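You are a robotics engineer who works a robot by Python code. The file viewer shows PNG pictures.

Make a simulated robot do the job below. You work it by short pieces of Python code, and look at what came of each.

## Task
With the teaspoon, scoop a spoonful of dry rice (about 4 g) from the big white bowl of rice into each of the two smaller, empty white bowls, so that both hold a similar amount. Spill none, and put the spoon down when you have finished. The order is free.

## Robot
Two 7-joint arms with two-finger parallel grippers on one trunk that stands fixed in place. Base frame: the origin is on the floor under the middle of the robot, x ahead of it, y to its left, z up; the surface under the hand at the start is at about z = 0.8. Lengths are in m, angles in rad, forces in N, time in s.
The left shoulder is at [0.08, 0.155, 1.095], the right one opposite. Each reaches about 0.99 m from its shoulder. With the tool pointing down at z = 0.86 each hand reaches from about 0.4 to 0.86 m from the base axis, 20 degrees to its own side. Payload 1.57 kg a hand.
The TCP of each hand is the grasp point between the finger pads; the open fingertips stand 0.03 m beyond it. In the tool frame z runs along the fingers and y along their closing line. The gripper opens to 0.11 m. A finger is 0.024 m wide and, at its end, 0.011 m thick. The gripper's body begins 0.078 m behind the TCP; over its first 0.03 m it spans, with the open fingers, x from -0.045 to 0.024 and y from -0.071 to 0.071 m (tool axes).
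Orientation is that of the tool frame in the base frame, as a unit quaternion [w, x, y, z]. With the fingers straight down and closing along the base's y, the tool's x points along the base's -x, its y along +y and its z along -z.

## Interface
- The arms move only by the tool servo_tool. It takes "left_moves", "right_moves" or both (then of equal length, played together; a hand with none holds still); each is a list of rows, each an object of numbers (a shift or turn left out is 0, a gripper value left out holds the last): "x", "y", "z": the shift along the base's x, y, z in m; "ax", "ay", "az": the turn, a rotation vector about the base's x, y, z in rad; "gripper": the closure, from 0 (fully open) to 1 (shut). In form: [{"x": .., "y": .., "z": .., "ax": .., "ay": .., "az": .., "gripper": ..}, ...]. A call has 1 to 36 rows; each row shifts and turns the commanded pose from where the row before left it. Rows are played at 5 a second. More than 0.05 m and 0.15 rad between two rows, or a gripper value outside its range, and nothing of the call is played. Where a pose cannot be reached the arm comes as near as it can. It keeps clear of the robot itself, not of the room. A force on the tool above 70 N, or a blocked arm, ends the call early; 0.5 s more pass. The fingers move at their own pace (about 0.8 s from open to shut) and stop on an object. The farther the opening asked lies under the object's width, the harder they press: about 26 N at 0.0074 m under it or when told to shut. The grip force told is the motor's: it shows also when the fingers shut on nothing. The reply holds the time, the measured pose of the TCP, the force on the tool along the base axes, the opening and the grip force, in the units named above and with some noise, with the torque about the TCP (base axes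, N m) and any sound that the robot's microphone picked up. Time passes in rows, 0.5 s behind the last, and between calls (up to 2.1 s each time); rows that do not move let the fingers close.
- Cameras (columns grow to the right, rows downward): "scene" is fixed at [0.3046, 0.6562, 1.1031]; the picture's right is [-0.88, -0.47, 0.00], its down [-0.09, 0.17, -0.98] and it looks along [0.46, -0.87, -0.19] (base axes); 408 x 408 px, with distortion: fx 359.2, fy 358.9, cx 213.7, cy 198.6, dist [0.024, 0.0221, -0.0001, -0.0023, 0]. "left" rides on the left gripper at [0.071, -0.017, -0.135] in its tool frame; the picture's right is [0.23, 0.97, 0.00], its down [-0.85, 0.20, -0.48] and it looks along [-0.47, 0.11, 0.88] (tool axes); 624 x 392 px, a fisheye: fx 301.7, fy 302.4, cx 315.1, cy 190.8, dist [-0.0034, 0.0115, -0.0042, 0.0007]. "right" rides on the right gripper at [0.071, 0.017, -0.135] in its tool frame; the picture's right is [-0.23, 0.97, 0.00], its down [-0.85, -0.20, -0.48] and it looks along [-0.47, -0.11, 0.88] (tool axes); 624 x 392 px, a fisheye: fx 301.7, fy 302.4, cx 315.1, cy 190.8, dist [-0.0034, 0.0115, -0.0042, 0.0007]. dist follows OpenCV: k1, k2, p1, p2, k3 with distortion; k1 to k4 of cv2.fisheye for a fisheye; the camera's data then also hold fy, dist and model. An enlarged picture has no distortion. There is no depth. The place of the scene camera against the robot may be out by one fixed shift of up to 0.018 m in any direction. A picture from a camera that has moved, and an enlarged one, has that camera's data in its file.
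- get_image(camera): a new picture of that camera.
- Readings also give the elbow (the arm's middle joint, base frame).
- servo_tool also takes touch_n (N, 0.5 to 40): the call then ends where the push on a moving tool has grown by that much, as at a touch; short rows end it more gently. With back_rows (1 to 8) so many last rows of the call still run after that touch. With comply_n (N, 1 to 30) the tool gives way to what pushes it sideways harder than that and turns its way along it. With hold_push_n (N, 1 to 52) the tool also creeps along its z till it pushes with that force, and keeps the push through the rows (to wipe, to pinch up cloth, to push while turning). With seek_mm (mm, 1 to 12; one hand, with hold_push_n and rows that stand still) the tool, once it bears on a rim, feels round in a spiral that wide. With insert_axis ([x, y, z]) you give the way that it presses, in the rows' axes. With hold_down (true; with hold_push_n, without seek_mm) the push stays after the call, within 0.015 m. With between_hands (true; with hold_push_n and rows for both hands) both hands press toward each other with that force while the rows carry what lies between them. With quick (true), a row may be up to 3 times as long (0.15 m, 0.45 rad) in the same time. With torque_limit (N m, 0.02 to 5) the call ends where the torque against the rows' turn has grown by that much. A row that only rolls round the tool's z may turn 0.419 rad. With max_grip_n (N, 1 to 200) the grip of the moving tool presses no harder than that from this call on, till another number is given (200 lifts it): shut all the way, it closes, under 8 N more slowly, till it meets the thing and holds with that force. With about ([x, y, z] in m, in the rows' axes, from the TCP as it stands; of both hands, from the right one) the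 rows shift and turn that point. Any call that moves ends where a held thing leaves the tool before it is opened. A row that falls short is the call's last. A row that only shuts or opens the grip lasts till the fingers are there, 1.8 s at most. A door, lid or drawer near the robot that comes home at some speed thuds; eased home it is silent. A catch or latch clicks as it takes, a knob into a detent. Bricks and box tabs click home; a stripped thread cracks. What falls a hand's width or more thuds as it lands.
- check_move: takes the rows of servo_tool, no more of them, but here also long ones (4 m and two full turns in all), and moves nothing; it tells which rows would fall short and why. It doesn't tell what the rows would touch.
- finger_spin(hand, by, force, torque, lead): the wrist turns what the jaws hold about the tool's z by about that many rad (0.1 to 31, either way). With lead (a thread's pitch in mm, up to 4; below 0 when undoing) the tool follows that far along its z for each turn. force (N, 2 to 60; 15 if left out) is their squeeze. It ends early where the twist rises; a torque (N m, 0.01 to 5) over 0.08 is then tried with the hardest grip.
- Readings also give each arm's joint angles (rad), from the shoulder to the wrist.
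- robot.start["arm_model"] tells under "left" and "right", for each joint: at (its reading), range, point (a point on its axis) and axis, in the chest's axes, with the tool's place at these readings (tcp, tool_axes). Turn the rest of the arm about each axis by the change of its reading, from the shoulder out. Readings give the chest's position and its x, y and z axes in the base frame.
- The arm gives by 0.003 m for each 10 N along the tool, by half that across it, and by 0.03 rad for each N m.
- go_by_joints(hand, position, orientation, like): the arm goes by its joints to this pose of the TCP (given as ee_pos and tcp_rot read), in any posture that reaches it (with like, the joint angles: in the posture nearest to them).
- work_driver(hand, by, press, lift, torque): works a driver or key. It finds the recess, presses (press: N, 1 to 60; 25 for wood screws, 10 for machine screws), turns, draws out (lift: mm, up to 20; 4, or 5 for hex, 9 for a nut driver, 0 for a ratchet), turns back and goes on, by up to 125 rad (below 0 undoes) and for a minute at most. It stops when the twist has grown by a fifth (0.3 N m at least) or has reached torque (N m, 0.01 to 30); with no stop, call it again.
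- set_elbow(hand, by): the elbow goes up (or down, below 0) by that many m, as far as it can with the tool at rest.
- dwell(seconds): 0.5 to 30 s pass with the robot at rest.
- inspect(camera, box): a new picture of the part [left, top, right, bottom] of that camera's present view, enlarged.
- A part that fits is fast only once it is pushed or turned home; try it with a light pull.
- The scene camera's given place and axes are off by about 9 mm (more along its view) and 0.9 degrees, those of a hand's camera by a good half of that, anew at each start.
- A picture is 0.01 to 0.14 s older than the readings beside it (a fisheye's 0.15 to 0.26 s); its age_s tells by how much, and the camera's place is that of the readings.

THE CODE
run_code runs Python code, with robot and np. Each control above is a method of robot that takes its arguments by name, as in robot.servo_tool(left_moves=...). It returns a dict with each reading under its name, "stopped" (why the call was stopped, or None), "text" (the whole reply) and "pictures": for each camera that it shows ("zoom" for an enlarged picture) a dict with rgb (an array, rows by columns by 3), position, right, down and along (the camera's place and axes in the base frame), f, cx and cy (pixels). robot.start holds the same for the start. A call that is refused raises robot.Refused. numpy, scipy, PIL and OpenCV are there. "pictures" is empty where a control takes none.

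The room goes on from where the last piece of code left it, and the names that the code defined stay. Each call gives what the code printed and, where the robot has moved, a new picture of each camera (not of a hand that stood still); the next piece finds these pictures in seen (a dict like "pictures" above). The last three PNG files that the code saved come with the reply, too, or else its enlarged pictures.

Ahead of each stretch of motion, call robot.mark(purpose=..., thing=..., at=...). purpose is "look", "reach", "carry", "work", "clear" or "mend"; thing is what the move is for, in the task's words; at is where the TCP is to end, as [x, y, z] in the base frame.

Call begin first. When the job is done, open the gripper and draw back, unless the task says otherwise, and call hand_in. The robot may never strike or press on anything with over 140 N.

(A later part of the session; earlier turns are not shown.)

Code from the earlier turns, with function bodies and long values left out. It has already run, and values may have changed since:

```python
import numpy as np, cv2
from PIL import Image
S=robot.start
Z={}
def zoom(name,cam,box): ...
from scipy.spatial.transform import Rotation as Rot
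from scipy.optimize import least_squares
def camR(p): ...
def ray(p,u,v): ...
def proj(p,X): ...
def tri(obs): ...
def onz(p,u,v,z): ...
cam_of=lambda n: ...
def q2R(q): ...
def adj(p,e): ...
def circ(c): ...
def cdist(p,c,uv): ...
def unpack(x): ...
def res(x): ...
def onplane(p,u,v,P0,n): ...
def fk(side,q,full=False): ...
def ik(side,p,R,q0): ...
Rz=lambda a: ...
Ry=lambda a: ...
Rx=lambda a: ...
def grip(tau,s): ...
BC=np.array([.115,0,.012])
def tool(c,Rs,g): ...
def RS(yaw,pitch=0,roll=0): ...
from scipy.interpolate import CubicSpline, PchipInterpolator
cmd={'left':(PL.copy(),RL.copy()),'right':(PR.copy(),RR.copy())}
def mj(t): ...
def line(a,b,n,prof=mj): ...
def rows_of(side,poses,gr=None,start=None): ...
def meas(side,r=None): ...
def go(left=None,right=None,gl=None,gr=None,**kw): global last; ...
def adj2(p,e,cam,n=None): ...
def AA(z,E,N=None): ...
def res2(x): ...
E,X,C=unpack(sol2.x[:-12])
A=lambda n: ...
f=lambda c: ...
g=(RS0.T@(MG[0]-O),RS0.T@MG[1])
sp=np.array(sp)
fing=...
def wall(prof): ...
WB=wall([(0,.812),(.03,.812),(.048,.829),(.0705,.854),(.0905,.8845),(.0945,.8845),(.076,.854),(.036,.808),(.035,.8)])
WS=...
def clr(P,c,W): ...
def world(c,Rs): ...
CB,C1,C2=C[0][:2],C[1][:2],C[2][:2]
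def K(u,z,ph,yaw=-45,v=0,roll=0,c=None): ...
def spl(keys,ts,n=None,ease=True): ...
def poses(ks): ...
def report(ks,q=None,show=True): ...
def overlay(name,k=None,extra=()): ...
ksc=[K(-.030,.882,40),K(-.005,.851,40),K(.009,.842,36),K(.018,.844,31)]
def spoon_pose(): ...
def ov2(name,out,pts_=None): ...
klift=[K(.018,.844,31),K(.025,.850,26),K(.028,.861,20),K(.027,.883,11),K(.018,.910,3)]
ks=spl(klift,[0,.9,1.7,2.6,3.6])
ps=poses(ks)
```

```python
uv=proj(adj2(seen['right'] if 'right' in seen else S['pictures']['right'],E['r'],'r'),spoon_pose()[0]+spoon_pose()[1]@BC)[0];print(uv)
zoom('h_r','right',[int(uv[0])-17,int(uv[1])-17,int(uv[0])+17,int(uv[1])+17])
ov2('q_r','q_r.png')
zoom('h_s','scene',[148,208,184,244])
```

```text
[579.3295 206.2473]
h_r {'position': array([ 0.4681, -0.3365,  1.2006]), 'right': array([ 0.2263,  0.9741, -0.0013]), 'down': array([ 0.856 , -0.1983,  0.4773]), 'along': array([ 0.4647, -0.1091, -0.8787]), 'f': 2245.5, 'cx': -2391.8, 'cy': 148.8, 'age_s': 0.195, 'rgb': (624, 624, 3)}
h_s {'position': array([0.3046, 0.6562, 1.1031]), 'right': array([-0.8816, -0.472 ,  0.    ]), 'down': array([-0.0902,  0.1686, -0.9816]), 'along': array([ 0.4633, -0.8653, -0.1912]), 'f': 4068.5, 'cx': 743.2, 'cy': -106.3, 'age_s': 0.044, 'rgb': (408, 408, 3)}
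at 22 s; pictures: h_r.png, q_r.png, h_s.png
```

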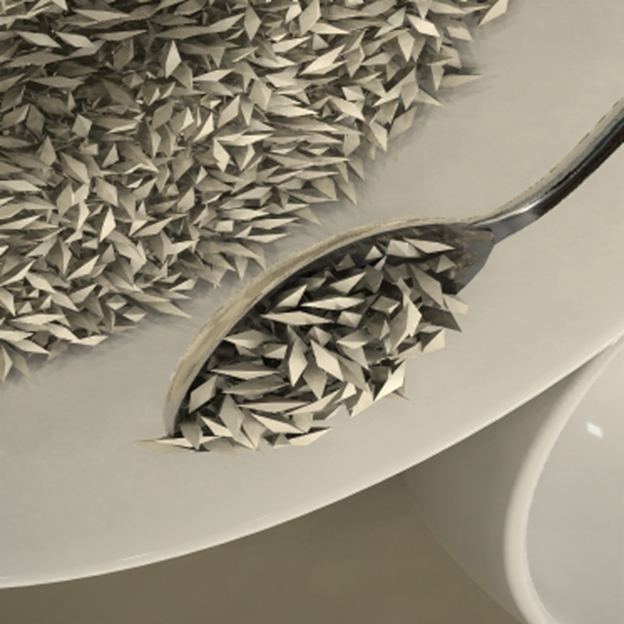

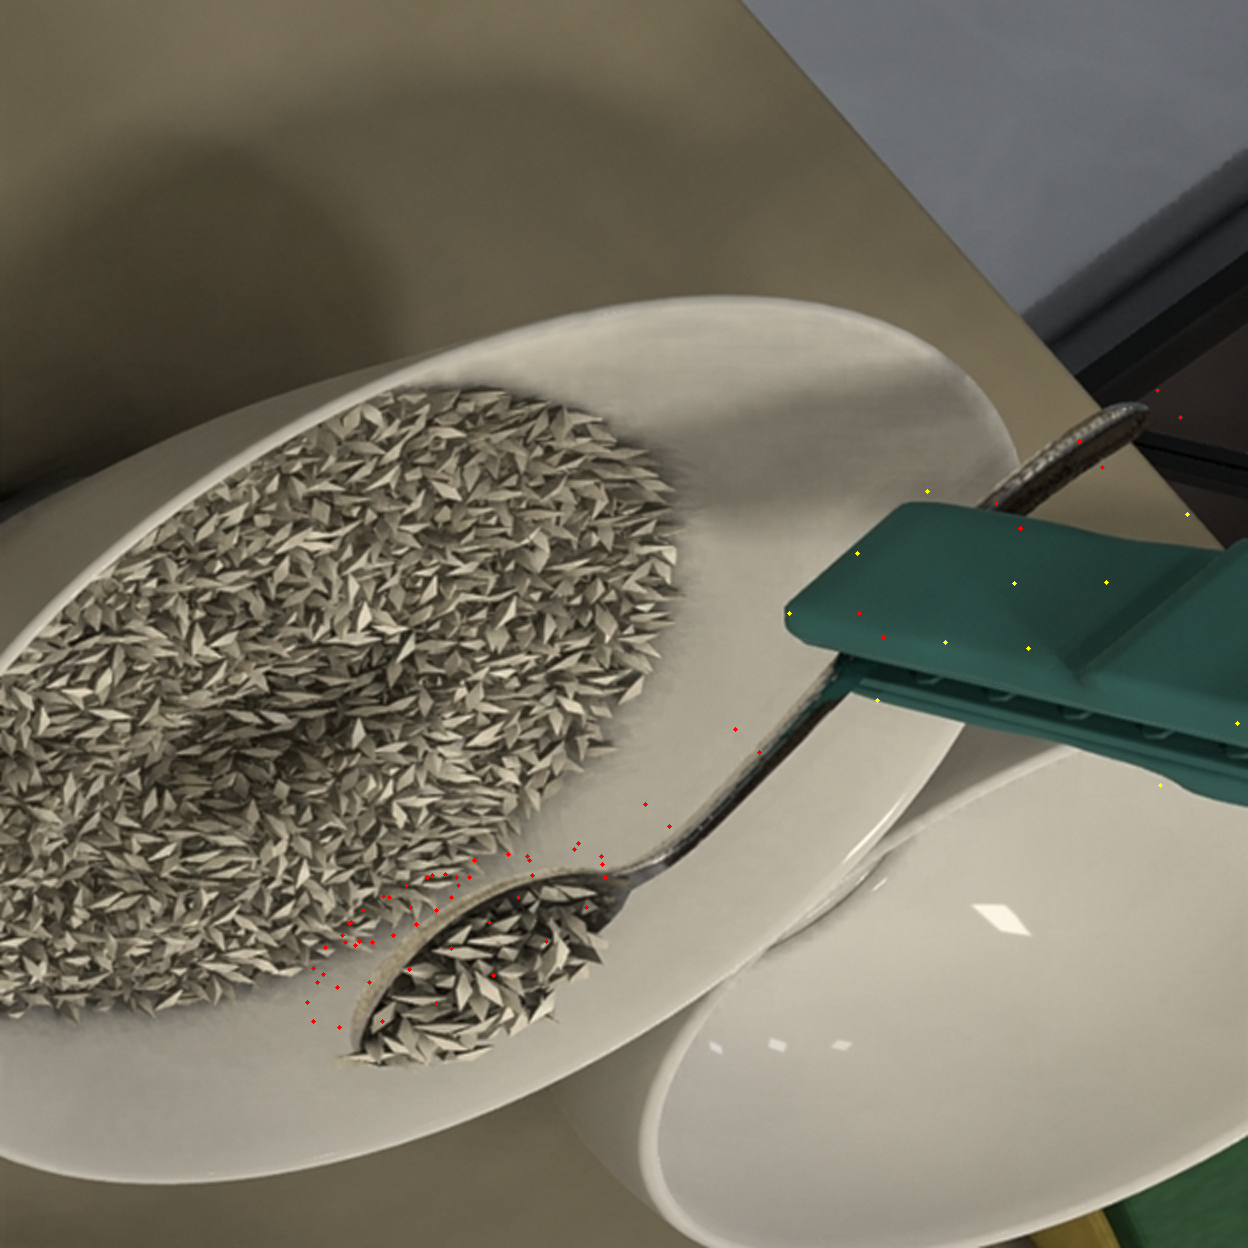

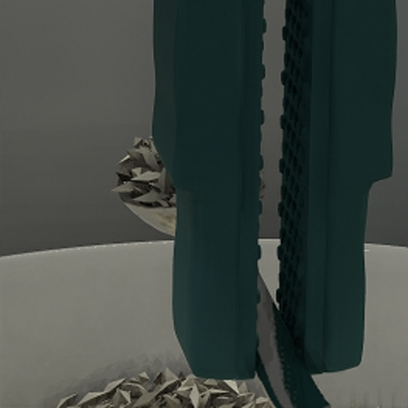

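```python
FE=np.array([[0,0,.0015],[.0927,0,.013],[.138,0,.0103]])
g0=(g[0].copy(),g[1].copy())
def gmod(x,base):
    # spoon turned by x[0] deg (tip down +) about the grip point and slid by x[1],x[2]
    c=np.array([.035,0,.003]);Rm=Ry(x[0]);t=c-Rm@c+[x[1],0,x[2]]
    return Rm.T@(base[0]-t),Rm.T@base[1]
def fitg(obs,base):
    P,R=meas('left')
    def f(x):
        gg=gmod(x,base);Rs=R@gg[1].T;o=P-Rs@gg[0];r=[x[1]/.002,x[2]/.001]
        for n,i,u,v in obs: r+=list((proj(A(n),o+Rs@FE[i])[0]-(u,v))/4)
        return np.array(r)
    s=least_squares(f,[0,0,0],x_scale=[1,.001,.001]);print(s.x,np.round(s.fun,1));return gmod(s.x,base)
g=fitg([('q_r',0,573,205),('q_r',1,316,440),('q_r',2,177,526),('p_l',0,322,144)],g0)
o,Rs=spoon_pose();print(o+Rs@BC,Rot.from_matrix(Rs).as_euler('ZYX',degrees=True))
def cur_k():
    P,R=cmd['left'];Rs=R@g[1].T;return list(P-Rs@g[0]+Rs@BC)+list(Rot.from_matrix(Rs).as_euler('ZYX',degrees=True))
k1=cur_k();print(k1)
LV=-3.0
kc=[k1,[(k1[0]+C1[0])/2,(k1[1]+C1[1])/2+.01,.922,-45,LV,0],K(.004,.903,LV,-45,.002,0,C1)]
ks=spl(kc,[0,1.6,3.4]);q=report(ks[::2])
kp=[kc[-1],K(.003,.885,14,-47,.004,8,C1),K(0,.868,28,-50,.006,35,C1),K(-.002,.860,35,-53,.008,62,C1),K(-.002,.860,37,-55,.008,82,C1)]
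q=report(spl(kp,[0,1,2,3,4]),q)
```

```text
[-4.5121  0.0014  0.0002] [ 0.7  0.2  0.1 -0.1 -0.3 -0.6  0.5 -0.2 -1.5 -0.2]
[0.7441 0.02   0.9164] [-45.1496  -1.3721   0.1713]
[np.float64(0.7433306686024984), np.float64(0.020518088143220134), np.float64(0.9164832060599167), np.float64(-45.00000000000001), np.float64(-1.5121443947759043), np.float64(0.0)]
[  0.745   0.024   0.917 -45.     -1.576   0.   ] clr handle 17 bowl 58 fing 25 body 116  fingz 0.903 bodyz 1.000 [-0.01  0.75  0.16  1.5  -0.25  0.83 -0.51] 0.0
[  0.753   0.045   0.918 -45.     -1.983   0.   ] clr handle 19 bowl 58 fing 20 body 118  fingz 0.904 bodyz 1.001 [ 0.04  0.76  0.16  1.48 -0.25  0.84 -0.56] 0.0
[  0.766   0.077   0.92  -45.     -2.529   0.   ] clr handle 25 bowl 37 fing 23 body 122  fingz 0.905 bodyz 1.001 [ 0.1   0.78  0.17  1.43 -0.24  0.86 -0.62] 0.0
[  0.78    0.109   0.922 -45.     -2.936   0.   ] clr handle 34 bowl 26 fing 31 body 124  fingz 0.906 bodyz 1.002 [ 0.15  0.8   0.18  1.36 -0.23  0.9  -0.69] 0.0
[  0.792   0.133   0.921 -45.     -3.      0.   ] clr handle 43 bowl 31 fing 41 body 126  fingz 0.906 bodyz 1.001 [ 0.18  0.83  0.18  1.29 -0.22  0.93 -0.73] 0.0
[  0.805   0.156   0.917 -45.     -3.      0.   ] clr handle 37 bowl 41 fing 35 body 125  fingz 0.901 bodyz 0.997 [ 0.21  0.87  0.19  1.21 -0.22  0.97 -0.78] 0.0
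[  0.819   0.179   0.911 -45.     -3.      0.   ] clr handle 30 bowl 49 fing 29 body 123  fingz 0.895 bodyz 0.991 [ 0.24  0.92  0.19  1.12 -0.22  1.01 -0.82] 0.0
[  0.829   0.195   0.905 -45.     -3.      0.   ] clr handle 25 bowl 56 fing 24 body 124  fingz 0.890 bodyz 0.986 [ 0.26  0.97  0.19  1.04 -0.22  1.05 -0.85] 0.0
[  0.833   0.202   0.903 -45.     -3.      0.   ] clr handle 24 bowl 56 fing 22 body 123  fingz 0.887 bodyz 0.983 [ 0.26  0.98  0.19  1.   -0.22  1.06 -0.86] 0.0
[  0.833   0.202   0.902 -45.131  -1.723   0.437] clr handle 25 bowl 55 fing 22 body 123  fingz 0.888 bodyz 0.985 [ 0.25  0.99  0.18  0.99 -0.23  1.08 -0.85] 0.0
[  0.833   0.202   0.898 -45.474   1.51    1.631] clr handle 25 bowl 52 fing 23 body 120  fingz 0.889 bodyz 0.986 [ 0.21  1.    0.15  0.95 -0.27  1.12 -0.83] 0.0
[  0.834   0.203   0.894 -45.95    5.805   3.407] clr handle 26 bowl 49 fing 24 body 114  fingz 0.891 bodyz 0.988 [ 0.16  1.03  0.11  0.91 -0.31  1.17 -0.8 ] 0.0
[  0.834   0.203   0.889 -46.485  10.267   5.588] clr handle 27 bowl 47 fing 25 body 107  fingz 0.891 bodyz 0.982 [ 0.11  1.05  0.07  0.86 -0.36  1.21 -0.78] 0.0
[  0.834   0.204   0.885 -47.     14.      8.   ] clr handle 27 bowl 46 fing 25 body 100  fingz 0.891 bodyz 0.977 [ 0.07  1.07  0.03  0.84 -0.41  1.24 -0.76] 0.0
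[  0.834   0.204   0.881 -47.523  17.123  11.524] clr handle 27 bowl 46 fing 24 body 91  fingz 0.890 bodyz 0.969 [ 0.03  1.06 -0.01  0.87 -0.46  1.21 -0.73] 0.0
[  0.834   0.205   0.878 -48.114  20.243  16.689] clr handle 27 bowl 45 fing 23 body 79  fingz 0.889 bodyz 0.958 [-0.02  1.04 -0.06  0.95 -0.54  1.14 -0.69] 0.0
[  0.834   0.206   0.874 -48.742  23.202  22.793] clr handle 27 bowl 44 fing 21 body 66  fingz 0.887 bodyz 0.946 [-0.09  1.02 -0.12  1.05 -0.63  1.06 -0.62] 0.0
[  0.834   0.206   0.871 -49.381  25.841  29.131] clr handle 27 bowl 43 fing 20 body 53  fingz 0.886 bodyz 0.933 [-0.15  1.01 -0.19  1.15 -0.72  0.96 -0.53] 0.0
[  0.834   0.207   0.868 -50.     28.     35.   ] clr handle 27 bowl 41 fing 19 body 43  fingz 0.885 bodyz 0.921 [-0.22  1.   -0.26  1.24 -0.82  0.88 -0.44] 0.0
[  0.834   0.208   0.866 -50.619  29.823  40.529] clr handle 27 bowl 39 fing 19 body 36  fingz 0.885 bodyz 0.910 [-0.29  1.   -0.33  1.33 -0.93  0.8  -0.34] 0.0
[  0.834   0.208   0.864 -51.258  31.509  46.186] clr handle 27 bowl 37 fing 18 body 33  fingz 0.884 bodyz 0.899 [-0.36  1.01 -0.42  1.41 -1.05  0.71 -0.21] 0.0
[  0.834   0.209   0.862 -51.886  32.984  51.779] clr handle 27 bowl 34 fing 17 body 29  fingz 0.884 bodyz 0.888 [-0.43  1.04 -0.52  1.48 -1.18  0.64 -0.06] 0.0
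[  0.834   0.209   0.86  -52.477  34.172  57.115] clr handle 27 bowl 32 fing 17 body 23  fingz 0.884 bodyz 0.878 [-0.5   1.07 -0.62  1.55 -1.34  0.57  0.13] 0.0
[  0.834   0.209   0.86  -53.     35.     62.   ] clr handle 28 bowl 32 fing 18 body 23  fingz 0.884 bodyz 0.870 [-0.56  1.11 -0.69  1.61 -1.53  0.53  0.34] 0.0
[  0.834   0.209   0.86  -53.515  35.606  67.021] clr handle 29 bowl 31 fing 18 body 26  fingz 0.885 bodyz 0.863 [-0.58  1.14 -0.71  1.66 -1.76  0.56  0.58] 0.0
[  0.834   0.209   0.86  -54.05   36.152  72.349] clr handle 31 bowl 31 fing 19 body 26  fingz 0.886 bodyz 0.855 [-0.57  1.15 -0.7   1.71 -1.98  0.64  0.78] 0.0
[  0.834   0.209   0.86  -54.526  36.595  77.166] clr handle 32 bowl 31 fing 20 body 28  fingz 0.886 bodyz 0.848 [-0.56  1.17 -0.7   1.75 -2.13  0.74  0.91] 0.0
[  0.834   0.209   0.86  -54.869  36.892  80.655] clr handle 32 bowl 31 fing 20 body 27  fingz 0.887 bodyz 0.843 [-0.55  1.19 -0.69  1.77 -2.22  0.81  0.99] 0.0
[  0.834   0.209   0.86  -55.     37.     82.   ] clr handle 32 bowl 31 fing 20 body 27  fingz 0.887 bodyz 0.841 [-0.55  1.2  -0.69  1.77 -2.25  0.83  1.02] 0.0
at 22 s; pictures: none, as the robot has not moved
```

```python
kc=[k1,[(k1[0]+C1[0])/2,(k1[1]+C1[1])/2+.005,.920,-45,-2.5,0],K(.004,.898,LV,-45,.002,0,C1)]
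tt=np.array([0,1.7,3.6]);fP=CubicSpline([0,.5,1],np.array(kc))
ks=fP(mj(np.linspace(0,1,19)[1:]))
print([round(1e3*min(min(clr(P,CB,WB).min(),clr(P,C1,WS).min()) for P in world(k[:3],RS(*k[3:])))) for k in ks])
ps=poses(ks)
robot.mark(purpose='carry',thing='spoonful of rice to the near small bowl',at=[float(v) for v in ps[-1][0]])
r=go(left=ps)
zoom('p_s','scene',[20,210,130,320]);zoom('h_s','scene',[45,220,105,280]);zoom('p_l','left',[130,60,430,300])
```

```text
[17, 18, 19, 20, 22, 23, 25, 26, 24, 28, 34, 30, 27, 24, 21, 19, 18, 17]
left err mm [ 1.9 -2.2  1.2] rot [ 0.007  0.001 -0.005]
time_s: 25.7
left_ee_pos: [0.7777, 0.2578, 0.915]
left_tcp_rot: [0.067, 0.383, 0.921, -0.028]
left_wrist_force: [0.6, -0.6, -0.8]
left_ft_torque: [0.0, -0.03, 0.03]
left_width: 0.0072
left_grasp_force: 25.8
left_joint angles: [0.258, 0.976, 0.185, 1.028, -0.222, 1.042, -0.855]
left_elbow: [0.4154, 0.2643, 1.267]
right_ee_pos: [0.5387, -0.3505, 1.0651]
right_tcp_rot: [-0.001, -0.001, 1.0, 0.0]
right_wrist_force: [-0.6, -0.7, -0.2]
right_ft_torque: [0.01, -0.02, -0.01]
right_width: 0.1101
right_grasp_force: 0.1
right_joint angles: [0.335, 0.298, -0.003, 1.731, -0.171, 1.061, -0.26]
right_elbow: [0.2201, -0.2612, 1.443]
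left joints allow a turn about the tool's z of: [2.443, -4.363]
chest position: [0.0843, -0.0003, 1.0932]
chest axes: [[1.0, 0.0, -0.0038], [0.0, 1.0, 0.0001], [0.0038, -0.0001, 1.0]]
p_s {'position': array([0.3046, 0.6562, 1.1031]), 'right': array([-0.8816, -0.472 ,  0.    ]), 'down': array([-0.0902,  0.1686, -0.9816]), 'along': array([ 0.4633, -0.8653, -0.1912]), 'f': 1337.9, 'cx': 714.9, 'cy': -42.1, 'age_s': 0.041, 'rgb': (408, 408, 3)}
h_s {'position': array([0.3046, 0.6562, 1.1031]), 'right': array([-0.8816, -0.472 ,  0.    ]), 'down': array([-0.0902,  0.1686, -0.9816]), 'along': array([ 0.4633, -0.8653, -0.1912]), 'f': 2447.8, 'cx': 1141.5, 'cy': -144.7, 'age_s': 0.041, 'rgb': (408, 408, 3)}
p_l {'position': array([0.7022, 0.311 , 1.0378]), 'right': array([ 0.5307,  0.847 , -0.0319]), 'down': array([ 0.6894, -0.4095,  0.5977]), 'along': array([ 0.4931, -0.3392, -0.8012]), 'f': 524.1, 'cx': 398.8, 'cy': 338.0, 'age_s': 0.161, 'rgb': (624, 624, 3)}
at 26 s; pictures: scene, left, p_s.png, h_s.png, p_l.png
```

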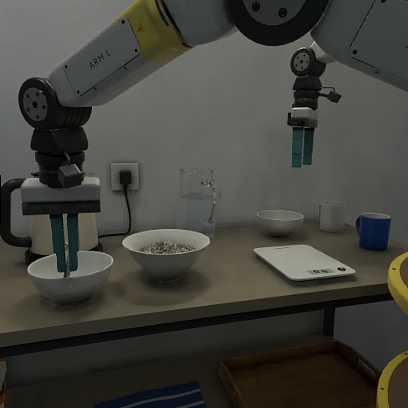

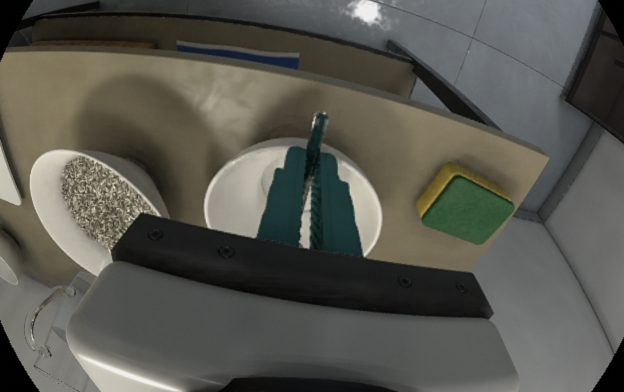

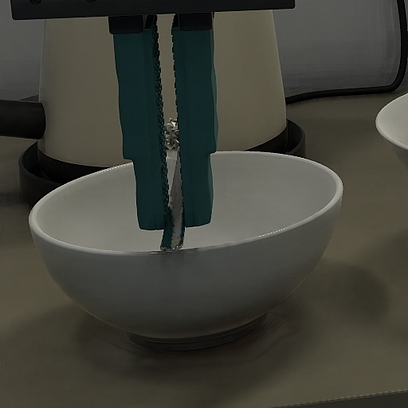

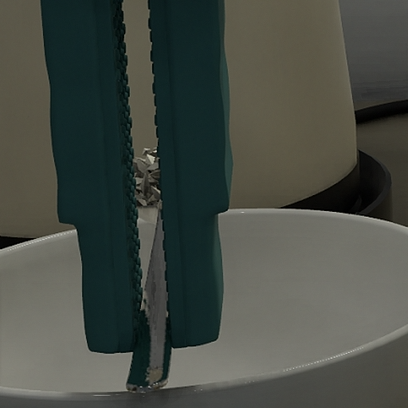

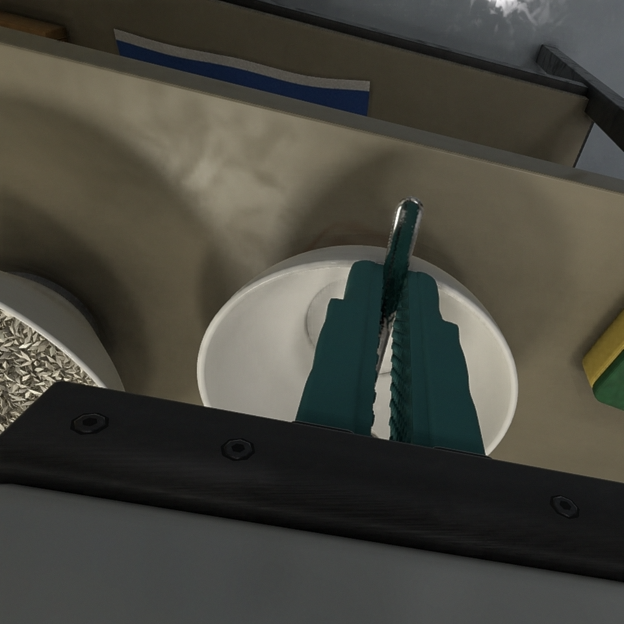

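```python
pl=adj2(Z['p_l'],E['l'],'l')
uv=[(197,365),(235,292),(300,261),(450,286),(500,335),(518,390),(500,445),(204,400)]
s=least_squares(lambda c:cdist(pl,[c[0],c[1],C[1][2],C[1][3]],uv),C[1][:2],x_scale=.01);print(s.x,np.round(s.fun,1),C[1])
kp=[kc[-1],K(.003,.882,14,-47,.004,8,C1),K(0,.865,28,-50,.006,35,C1),K(-.002,.857,35,-53,.008,62,C1),K(-.002,.857,37,-55,.008,80,C1)]
kp_=spl(kp,[0,1,2.1,3.2,4.2]);ps=poses(kp_)
print([round(1e3*min(min(clr(P,CB,WB).min(),clr(P,C1,WS).min()) for P in world(k[:3],RS(*k[3:])))) for k in kp_])
rw=rows_of('left',ps);print(max(np.linalg.norm([r['ax'],r['ay'],r['az']]) for r in rw))
ck=robot.check_move(left_moves=rw);print(ck['text'][:600])
```

```text
[0.83   0.2056] [-1.   0.8  1.8 -0.5 -2.5 -0.7  1.2 -2.7] [0.829  0.2031 0.8656 0.0748]
[18, 19, 20, 22, 22, 21, 20, 19, 18, 17, 16, 15, 15, 14, 14, 15, 16, 16, 17, 18, 18]
0.11279192352970006
every row is in reach
at 26 s; pictures: scene
```

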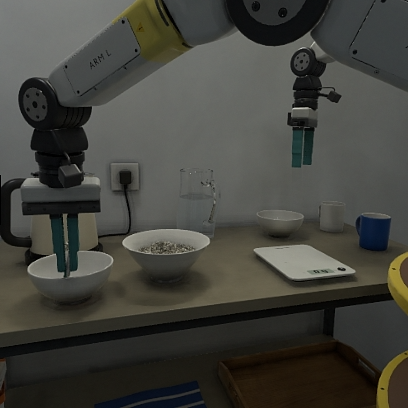

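```python
robot.mark(purpose='work',thing='pour the rice into the near small bowl',at=[float(v) for v in ps[-1][0]])
r=go(left=ps)
zoom('p_s','scene',[20,210,130,320]);zoom('p_l','left',[130,40,460,300]);zoom('q_r','right',[575,165,624,245])
```

```text
left err mm [-0.1 -1.   0.3] rot [ 0.    -0.003 -0.003]
time_s: 30.8
left_ee_pos: [0.7826, 0.248, 0.9093]
left_tcp_rot: [0.094, 0.547, 0.547, 0.626]
left_wrist_force: [1.0, 0.1, 0.3]
left_ft_torque: [-0.02, 0.06, -0.01]
left_width: 0.0072
left_grasp_force: 26.2
left_joint angles: [-0.644, 1.267, -0.827, 1.773, -2.208, 0.703, 1.098]
left_elbow: [0.402, -0.036, 1.2181]
right_ee_pos: [0.5387, -0.3514, 1.0648]
right_tcp_rot: [-0.001, -0.001, 1.0, 0.001]
right_wrist_force: [0.1, 0.2, -1.0]
right_ft_torque: [0.02, 0.0, 0.01]
right_width: 0.1101
right_grasp_force: 0.1
right_joint angles: [0.335, 0.3, -0.003, 1.731, -0.171, 1.063, -0.26]
right_elbow: [0.2201, -0.2612, 1.443]
left joints allow a turn about the tool's z of: [5.236, -3.142]
chest position: [0.0845, -0.0013, 1.0944]
chest axes: [[1.0, 0.0, -0.0035], [0.0, 1.0, 0.0009], [0.0035, -0.0009, 1.0]]
p_s {'position': array([0.3046, 0.6562, 1.1031]), 'right': array([-0.8816, -0.472 ,  0.    ]), 'down': array([-0.0902,  0.1686, -0.9816]), 'along': array([ 0.4633, -0.8653, -0.1912]), 'f': 1337.9, 'cx': 714.9, 'cy': -42.1, 'age_s': 0.018, 'rgb': (408, 408, 3)}
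p_l {'position': array([0.6415, 0.2271, 0.965 ]), 'right': array([ 0.3815, -0.2099,  0.9002]), 'down': array([ 0.0473, -0.9681, -0.2459]), 'along': array([ 0.9231,  0.1364, -0.3595]), 'f': 459.9, 'cx': 359.6, 'cy': 357.5, 'age_s': 0.171, 'rgb': (624, 624, 3)}
q_r {'position': array([ 0.467 , -0.3363,  1.2008]), 'right': array([0.2254, 0.9743, 0.0005]), 'down': array([ 0.8556, -0.1982,  0.4782]), 'along': array([ 0.466 , -0.1074, -0.8783]), 'f': 1265.1, 'cx': -1469.8, 'cy': 214.6, 'age_s': 0.169, 'rgb': (624, 624, 3)}
at 31 s; pictures: scene, left, p_s.png, p_l.png, q_r.png
```

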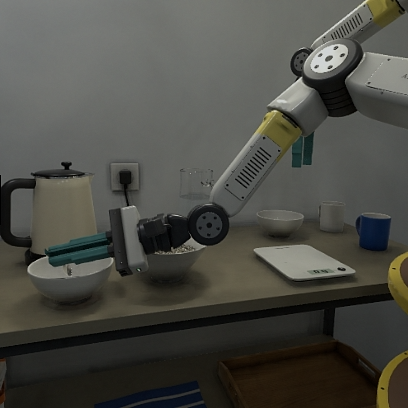

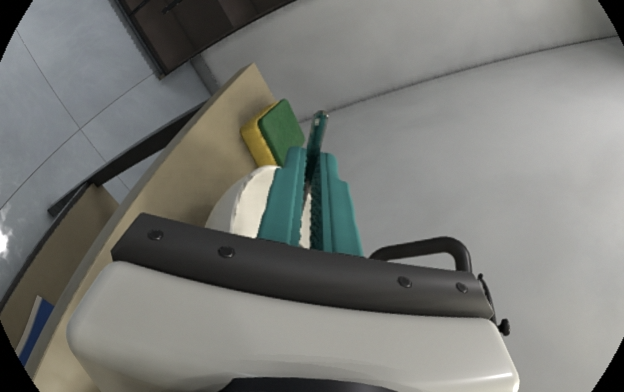

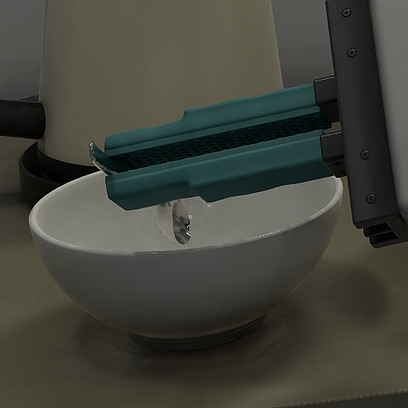

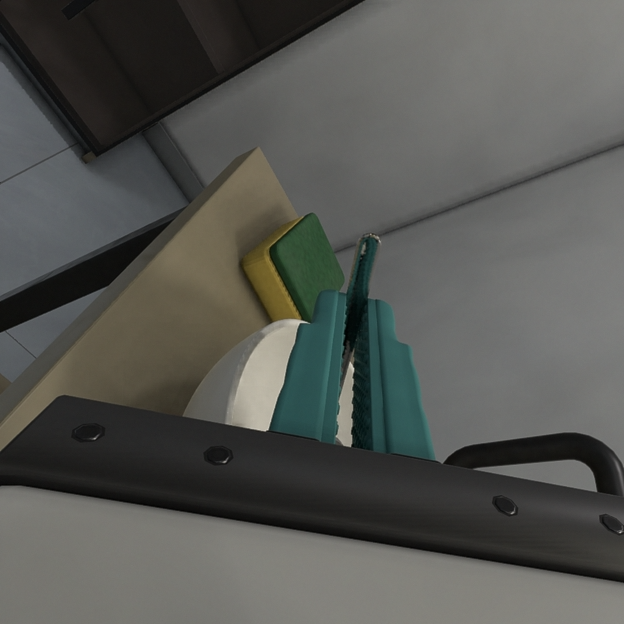

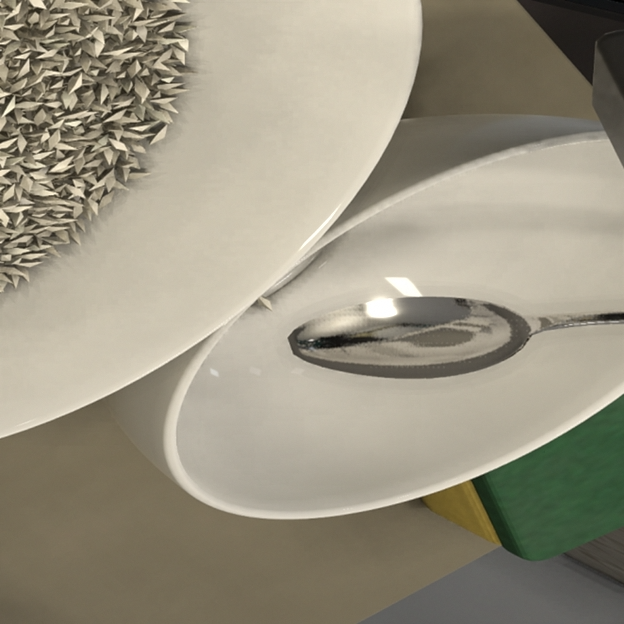

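```python
kA=list(kp[-1]);kB=K(-.028,.882,38)
kr=[kA,[kA[0]-.004,kA[1]-.008,.893,-53,35,62],[.80,.155,.925,-50,33,35],[.745,.09,.922,-46.5,35,10],kB]
fP=CubicSpline([0,.2,.48,.76,1],np.array(kr))
ks=fP(mj(np.linspace(0,1,21)[1:]))
q=report(ks)
ps=poses(ks);rw=rows_of('left',ps);print(max(np.linalg.norm([r['ax'],r['ay'],r['az']]) for r in rw))
ck=robot.check_move(left_moves=rw);print(ck['text'][:600])
ok=min(min(min(clr(P,CB,WB).min(),clr(P,C1,WS).min()) for P in world(k[:3],RS(*k[3:]))) for k in ks);print(ok)
if ok>.014 and 'every row' in ck['text']:
    robot.mark(purpose='carry',thing='teaspoon to the big bowl of rice',at=[float(v) for v in ps[-1][0]])
    r=go(left=ps)
    zoom('r1_l','left',[410,180,530,300]);zoom('q_r','right',[525,130,610,230]);zoom('p_s','scene',[125,195,205,275])
```

```text
[  0.834   0.209   0.858 -54.924  36.945  79.377] clr handle 31 bowl 29 fing 19 body 27  fingz 0.885 bodyz 0.843 [-0.64  1.27 -0.83  1.76 -2.19  0.68  1.07] 0.0
[  0.835   0.21    0.862 -54.709  36.775  77.579] clr handle 33 bowl 33 fing 23 body 28  fingz 0.889 bodyz 0.850 [-0.65  1.25 -0.84  1.75 -2.14  0.63  1.03] 0.0
[  0.835   0.21    0.869 -54.375  36.479  74.702] clr handle 37 bowl 40 fing 28 body 32  fingz 0.895 bodyz 0.860 [-0.67  1.23 -0.85  1.73 -2.05  0.56  0.94] 0.0
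[  0.834   0.208   0.877 -53.944  36.045  70.834] clr handle 44 bowl 47 fing 36 body 35  fingz 0.902 bodyz 0.873 [-0.68  1.2  -0.87  1.71 -1.88  0.48  0.77] 0.0
[  0.832   0.205   0.886 -53.429  35.482  66.064] clr handle 52 bowl 49 fing 44 body 37  fingz 0.910 bodyz 0.890 [-0.65  1.13 -0.81  1.67 -1.64  0.47  0.48] 0.0
[  0.829   0.2     0.896 -52.842  34.825  60.499] clr handle 61 bowl 51 fing 53 body 44  fingz 0.919 bodyz 0.908 [-0.58  1.03 -0.69  1.62 -1.4   0.55  0.18] 0.0
[  0.825   0.191   0.905 -52.186  34.143  54.261] clr handle 70 bowl 50 fing 62 body 48  fingz 0.928 bodyz 0.928 [-0.51  0.96 -0.55  1.55 -1.21  0.66 -0.07] 0.0
[  0.818   0.18    0.914 -51.458  33.534  47.494] clr handle 71 bowl 46 fing 71 body 63  fingz 0.937 bodyz 0.948 [-0.44  0.92 -0.43  1.46 -1.03  0.79 -0.26] 0.0
[  0.808   0.167   0.921 -50.649  33.115  40.361] clr handle 70 bowl 43 fing 77 body 83  fingz 0.944 bodyz 0.967 [-0.39  0.91 -0.34  1.36 -0.89  0.94 -0.4 ] 0.0
[  0.797   0.151   0.926 -49.752  33.008  33.04 ] clr handle 68 bowl 40 fing 83 body 103  fingz 0.949 bodyz 0.984 [-0.35  0.92 -0.27  1.26 -0.76  1.09 -0.49] 0.0
[  0.783   0.133   0.929 -48.79   33.263  25.799] clr handle 59 bowl 30 fing 83 body 122  fingz 0.953 bodyz 0.998 [-0.33  0.94 -0.22  1.15 -0.65  1.25 -0.55] 0.0
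[  0.768   0.116   0.928 -47.838  33.799  19.045] clr handle 54 bowl 28 fing 75 body 134  fingz 0.954 bodyz 1.007 [-0.3   0.98 -0.18  1.05 -0.57  1.39 -0.58] 0.0
[  0.753   0.099   0.925 -46.972  34.512  13.142] clr handle 53 bowl 32 fing 69 body 138  fingz 0.953 bodyz 1.012 [-0.29  1.01 -0.15  0.96 -0.5   1.51 -0.58] 0.0
[  0.74    0.085   0.92  -46.249  35.296   8.342] clr handle 53 bowl 40 fing 65 body 136  fingz 0.949 bodyz 1.012 [-0.28  1.04 -0.13  0.9  -0.44  1.6  -0.57] 0.0
[  0.73    0.073   0.912 -45.701  36.061   4.76 ] clr handle 53 bowl 46 fing 59 body 130  fingz 0.943 bodyz 1.009 [-0.27  1.07 -0.12  0.87 -0.4   1.65 -0.55] 0.0
[  0.722   0.065   0.904 -45.334  36.738   2.355] clr handle 50 bowl 47 fing 52 body 123  fingz 0.936 bodyz 1.003 [-0.27  1.09 -0.11  0.85 -0.37  1.69 -0.53] 0.0
[  0.716   0.059   0.896 -45.125  37.285   0.954] clr handle 44 bowl 45 fing 45 body 114  fingz 0.929 bodyz 0.996 [-0.27  1.11 -0.11  0.84 -0.35  1.7  -0.51] 0.0
[  0.713   0.056   0.889 -45.031  37.68    0.284] clr handle 38 bowl 42 fing 38 body 106  fingz 0.922 bodyz 0.989 [-0.27  1.12 -0.1   0.84 -0.35  1.7  -0.5 ] 0.0
[  0.711   0.054   0.884 -45.004  37.919   0.047] clr handle 35 bowl 39 fing 33 body 101  fingz 0.918 bodyz 0.984 [-0.27  1.13 -0.1   0.85 -0.34  1.7  -0.5 ] 0.0
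[  0.71    0.054   0.882 -45.     38.     -0.   ] clr handle 34 bowl 38 fing 32 body 100  fingz 0.916 bodyz 0.982 [-0.27  1.13 -0.1   0.85 -0.34  1.7  -0.5 ] 0.0
0.1369564498969931
every row is in reach
0.019164276835049857
left err mm [ 2.1 -0.6  0.8] rot [ 0.    -0.    -0.005]
time_s: 35.3
left_ee_pos: [0.6764, 0.0898, 0.9484]
left_tcp_rot: [-0.258, 0.368, 0.887, 0.106]
left_wrist_force: [-0.1, 0.1, -0.6]
left_ft_torque: [-0.01, -0.02, -0.01]
left_width: 0.0072
left_grasp_force: 26.3
left_joint angles: [-0.305, 1.119, -0.18, 0.867, -0.284, 1.684, -0.525]
left_elbow: [0.4359, 0.0709, 1.2476]
right_ee_pos: [0.5387, -0.3514, 1.0648]
right_tcp_rot: [-0.001, -0.001, 1.0, 0.001]
right_wrist_force: [0.1, -0.2, -0.3]
right_ft_torque: [0.02, -0.01, -0.03]
right_width: 0.1101
right_grasp_force: 0.0
right_joint angles: [0.335, 0.298, -0.003, 1.731, -0.171, 1.061, -0.26]
right_elbow: [0.2201, -0.2612, 1.443]
left joints allow a turn about the tool's z of: [2.618, -4.014]
chest position: [0.0847, -0.0013, 1.0944]
chest axes: [[1.0, 0.0, -0.0037], [0.0, 1.0, 0.0009], [0.0037, -0.0009, 1.0]]
r1_l {'position': array([0.6733, 0.0705, 1.1012]), 'right': array([0.5539, 0.8239, 0.1197]), 'down': array([ 0.8323, -0.5517, -0.0543]), 'along': array([ 0.0213,  0.1297, -0.9914]), 'f': 1061.3, 'cx': -345.8, 'cy': 88.9, 'age_s': 0.163, 'rgb': (624, 624, 3)}
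q_r {'position': array([ 0.4669, -0.3363,  1.2008]), 'right': array([0.2254, 0.9743, 0.0004]), 'down': array([ 0.8556, -0.1982,  0.4782]), 'along': array([ 0.466 , -0.1075, -0.8783]), 'f': 932.4, 'cx': -778.3, 'cy': 364.3, 'age_s': 0.194, 'rgb': (624, 624, 3)}
p_s {'position': array([0.3046, 0.6562, 1.1031]), 'right': array([-0.8816, -0.472 ,  0.    ]), 'down': array([-0.0902,  0.1686, -0.9816]), 'along': array([ 0.4633, -0.8653, -0.1912]), 'f': 1831.5, 'cx': 451.3, 'cy': 18.4, 'age_s': 0.043, 'rgb': (408, 408, 3)}
at 35 s; pictures: scene, left, r1_l.png, q_r.png, p_s.png
```

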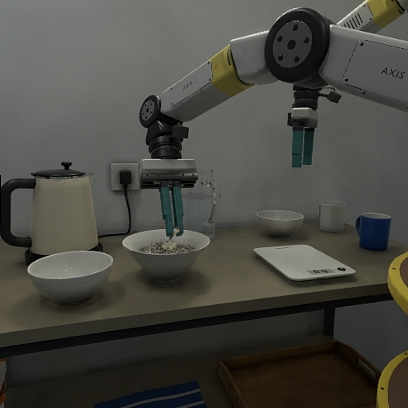

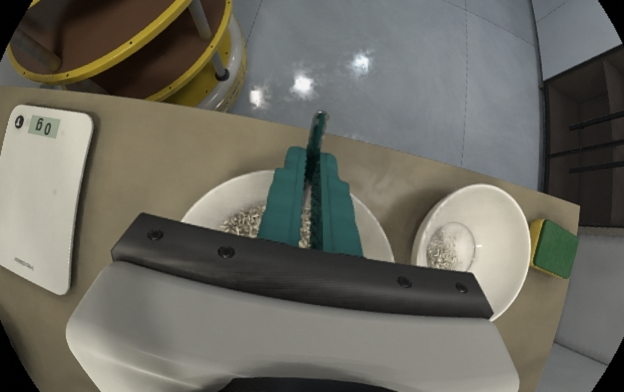

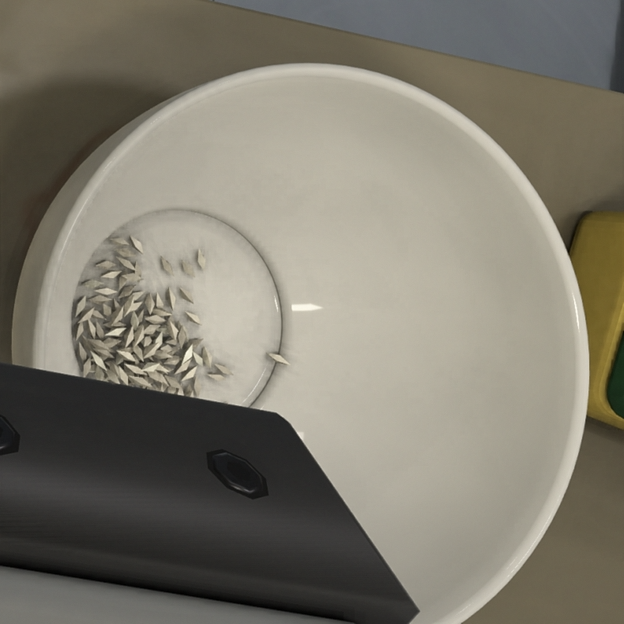

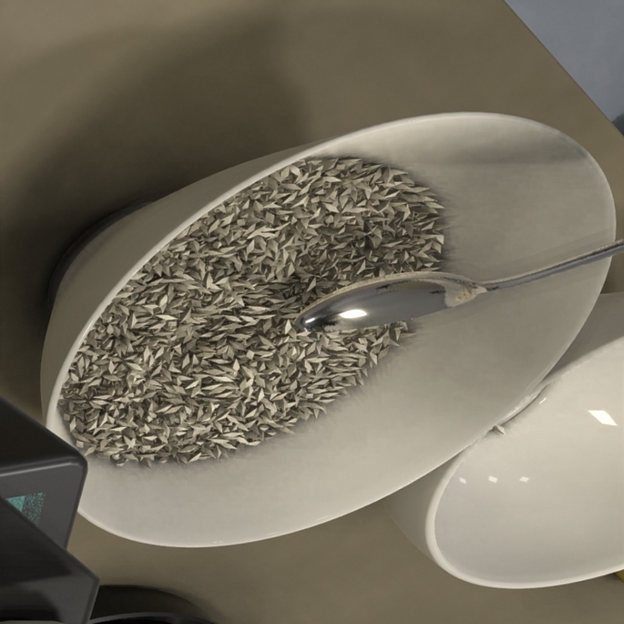

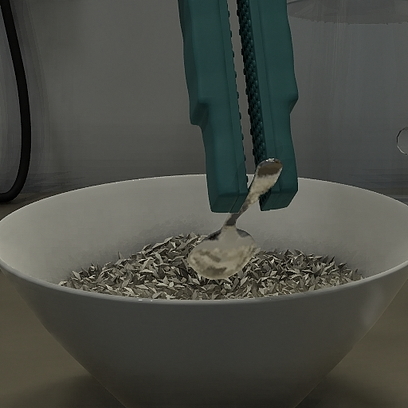

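```python
ksc=[kB,K(-.003,.852,37),K(.011,.844,33),K(.021,.846,28)]
ks=spl(ksc,[0,1.4,2.2,2.8])
klift=[ksc[-1],K(.028,.854,22),K(.030,.866,15.5),K(.028,.889,6.5),K(.018,.916,-1.5)]
kl=spl(klift,[0,.9,1.7,2.6,3.6])
cl=[round(1e3*clr(world(k[:3],RS(*k[3:]))[0],CB,WB).min()) for k in np.vstack([ks,kl])];print(cl)
ps=poses(ks)
if min(cl)>=6:
    robot.mark(purpose='work',thing='scoop rice with the teaspoon',at=[float(v) for v in ps[-1][0]])
    r=go(left=ps,touch_n=6)
    zoom('p_l','left',[260,80,380,230]);zoom('q_r','right',[535,135,605,205]);ov2('q_r','q_r.png');zoom('r1_l','left',[440,130,580,300])
```

```text
[33, 30, 26, 23, 22, 19, 16, 15, 14, 10, 9, 9, 7, 6, 6, 7, 7, 7, 7, 6, 6, 6, 6, 5, 5, 5, 6, 8, 11, 13, 16, 17]
at 35 s; pictures: none, as the robot has not moved
```

```python
klift=[ksc[-1],K(.028,.855,22.5),K(.031,.868,16),K(.029,.892,7),K(.018,.918,-1.5)]
kl=spl(klift,[0,.9,1.7,2.6,3.6])
cl=[round(1e3*clr(world(k[:3],RS(*k[3:]))[0],CB,WB).min()) for k in np.vstack([ks,kl])];print(cl)
if min(cl)>=6:
    robot.mark(purpose='work',thing='scoop rice with the teaspoon',at=[float(v) for v in ps[-1][0]])
    r=go(left=ps,touch_n=6)
    zoom('p_l','left',[260,80,380,230]);zoom('q_r','right',[535,135,605,205]);ov2('q_r','q_r.png');zoom('r1_l','left',[440,130,580,300])
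```

```text
[33, 30, 26, 23, 22, 19, 16, 15, 14, 10, 9, 9, 7, 6, 7, 7, 8, 8, 8, 8, 8, 8, 8, 8, 8, 9, 10, 12, 14, 16, 18, 19]
left err mm [ 1.4 -0.   0. ] rot [ 0.005  0.002 -0.004]
time_s: 38.9
left_ee_pos: [0.7029, 0.0632, 0.9017]
left_tcp_rot: [-0.182, 0.375, 0.906, 0.075]
left_wrist_force: [-0.3, 0.9, 0.0]
left_ft_torque: [0.04, 0.03, 0.01]
left_width: 0.007
left_grasp_force: 26.2
left_joint angles: [-0.283, 1.152, -0.134, 0.873, -0.236, 1.499, -0.496]
left_elbow: [0.4404, 0.077, 1.2338]
right_ee_pos: [0.5387, -0.3514, 1.0648]
right_tcp_rot: [-0.001, -0.001, 1.0, 0.001]
right_wrist_force: [0.5, 0.2, -0.5]
right_ft_torque: [-0.02, 0.0, 0.0]
right_width: 0.1101
right_grasp_force: 0.1
right_joint angles: [0.335, 0.298, -0.003, 1.731, -0.171, 1.061, -0.26]
right_elbow: [0.2201, -0.2612, 1.443]
left joints allow a turn about the tool's z of: [2.793, -3.84]
chest position: [0.0847, -0.0013, 1.0944]
chest axes: [[1.0, 0.0, -0.0038], [0.0, 1.0, 0.0009], [0.0038, -0.0009, 1.0]]
p_l {'position': array([0.6824, 0.0621, 1.0554]), 'right': array([0.5406, 0.837 , 0.0851]), 'down': array([ 0.8295, -0.5471,  0.1119]), 'along': array([ 0.1402,  0.0101, -0.9901]), 'f': 1194.8, 'cx': 290.5, 'cy': 465.8, 'age_s': 0.177, 'rgb': (624, 624, 3)}
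q_r {'position': array([ 0.467 , -0.3363,  1.2008]), 'right': array([0.2254, 0.9743, 0.0004]), 'down': array([ 0.8556, -0.1982,  0.4781]), 'along': array([ 0.4659, -0.1074, -0.8783]), 'f': 1126.4, 'cx': -1005.6, 'cy': 429.3, 'age_s': 0.195, 'rgb': (624, 624, 3)}
r1_l {'position': array([0.6825, 0.062 , 1.0555]), 'right': array([0.5408, 0.8368, 0.0855]), 'down': array([ 0.8293, -0.5474,  0.1119]), 'along': array([ 0.1405,  0.0104, -0.99  ]), 'f': 741.3, 'cx': -326.7, 'cy': 220.2, 'age_s': 0.173, 'rgb': (624, 624, 3)}
at 40 s; pictures: scene, left, p_l.png, q_r.png, r1_l.png
```

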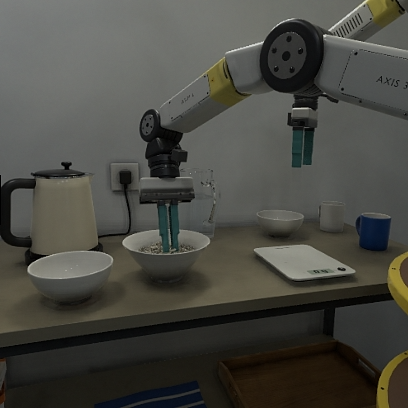

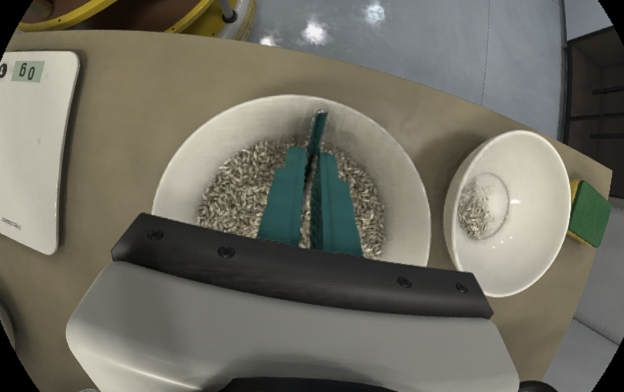

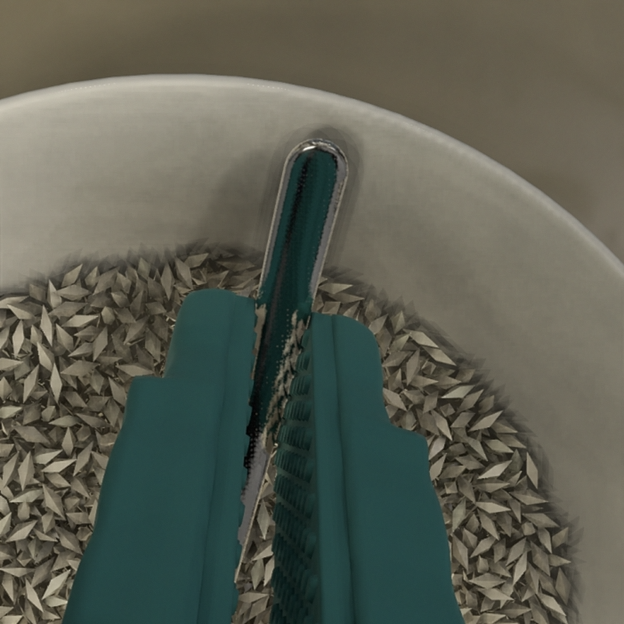

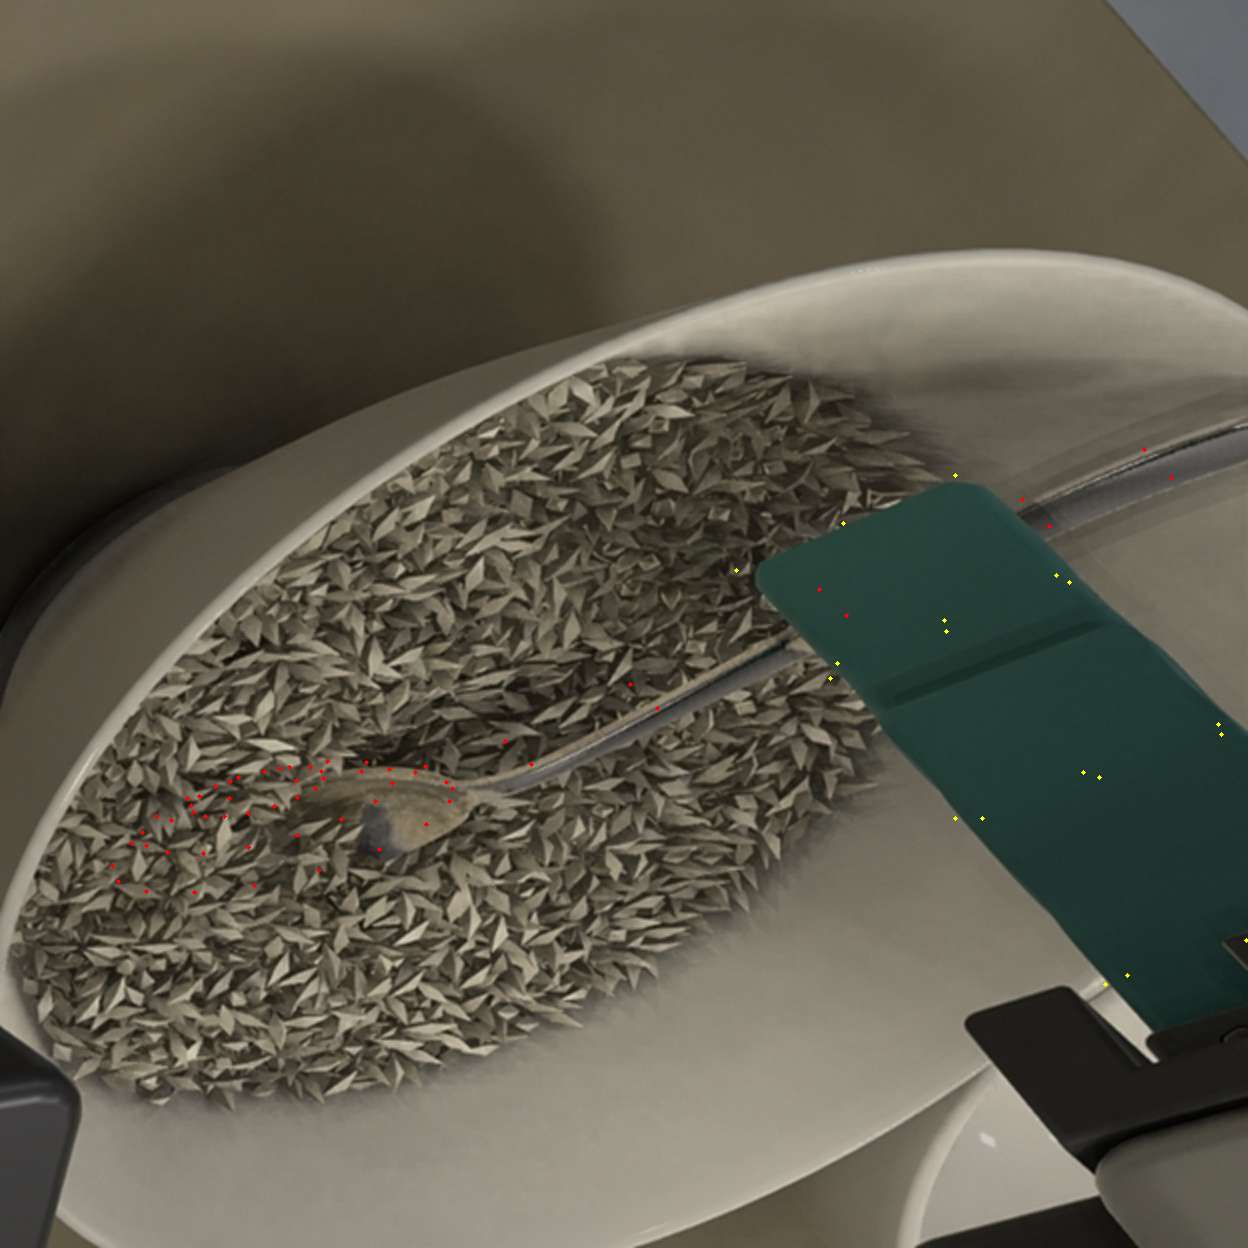

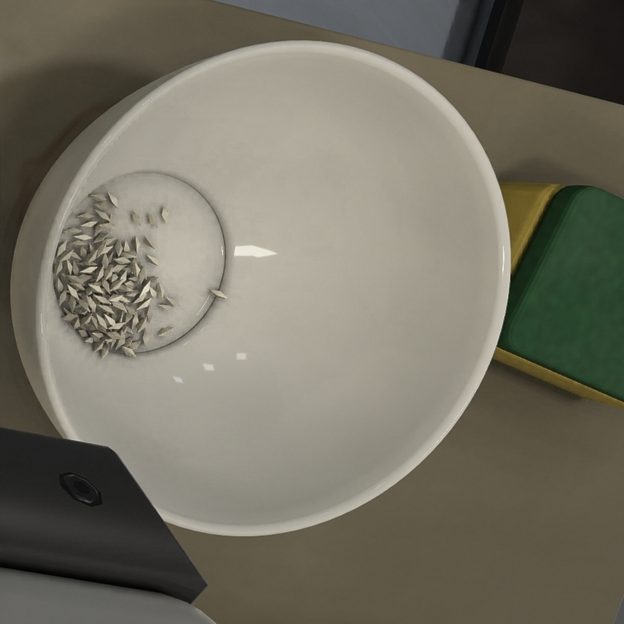

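```python
p=A('b_s');im=cv2.resize(np.ascontiguousarray(Z['b_s']['rgb']),None,fx=3,fy=3,interpolation=cv2.INTER_CUBIC)
im=np.clip(im.astype(float)*1.8,0,255).astype(np.uint8)
for R_,z in [(.0945,.8835),(.076,.854),(.066,.842),(.056,.831),(.046,.82),(.036,.808),(.035,.8)]:
    for u,v in proj(p,circ([CB[0],CB[1],z,R_])[::6])*3+1: cv2.circle(im,(int(u),int(v)),1,(255,0,0),-1)
Image.fromarray(im[350:1050]).save('w.png')
Z['q_r0']=dict(Z['q_r'])
for k in('position','right','down','along'): Z['q_r'][k]=Z['h_r'][k]
g1=(g[0].copy(),g[1].copy())
gt=fitg([('q_r',1,236,399),('p_l',0,322,140)],g1)
P,R=meas('left');Rs=R@gt[1].T;o=P-Rs@gt[0];c=o+Rs@BC;print(c,(c[:2]-CB)@[.7071,-.7071],(c[:2]-CB)@[.7071,.7071],Rot.from_matrix(Rs).as_euler('ZYX',degrees=True))
```

```text
[-3.3614 -0.0008 -0.    ] [-0.4 -0.   0.7 -0.7 -1.8  0.3]
[0.7467 0.0184 0.8505] 0.0226333510814659 0.0008554855937080927 [-45.1455  24.9559   0.1359]
at 40 s; pictures: w.png
```

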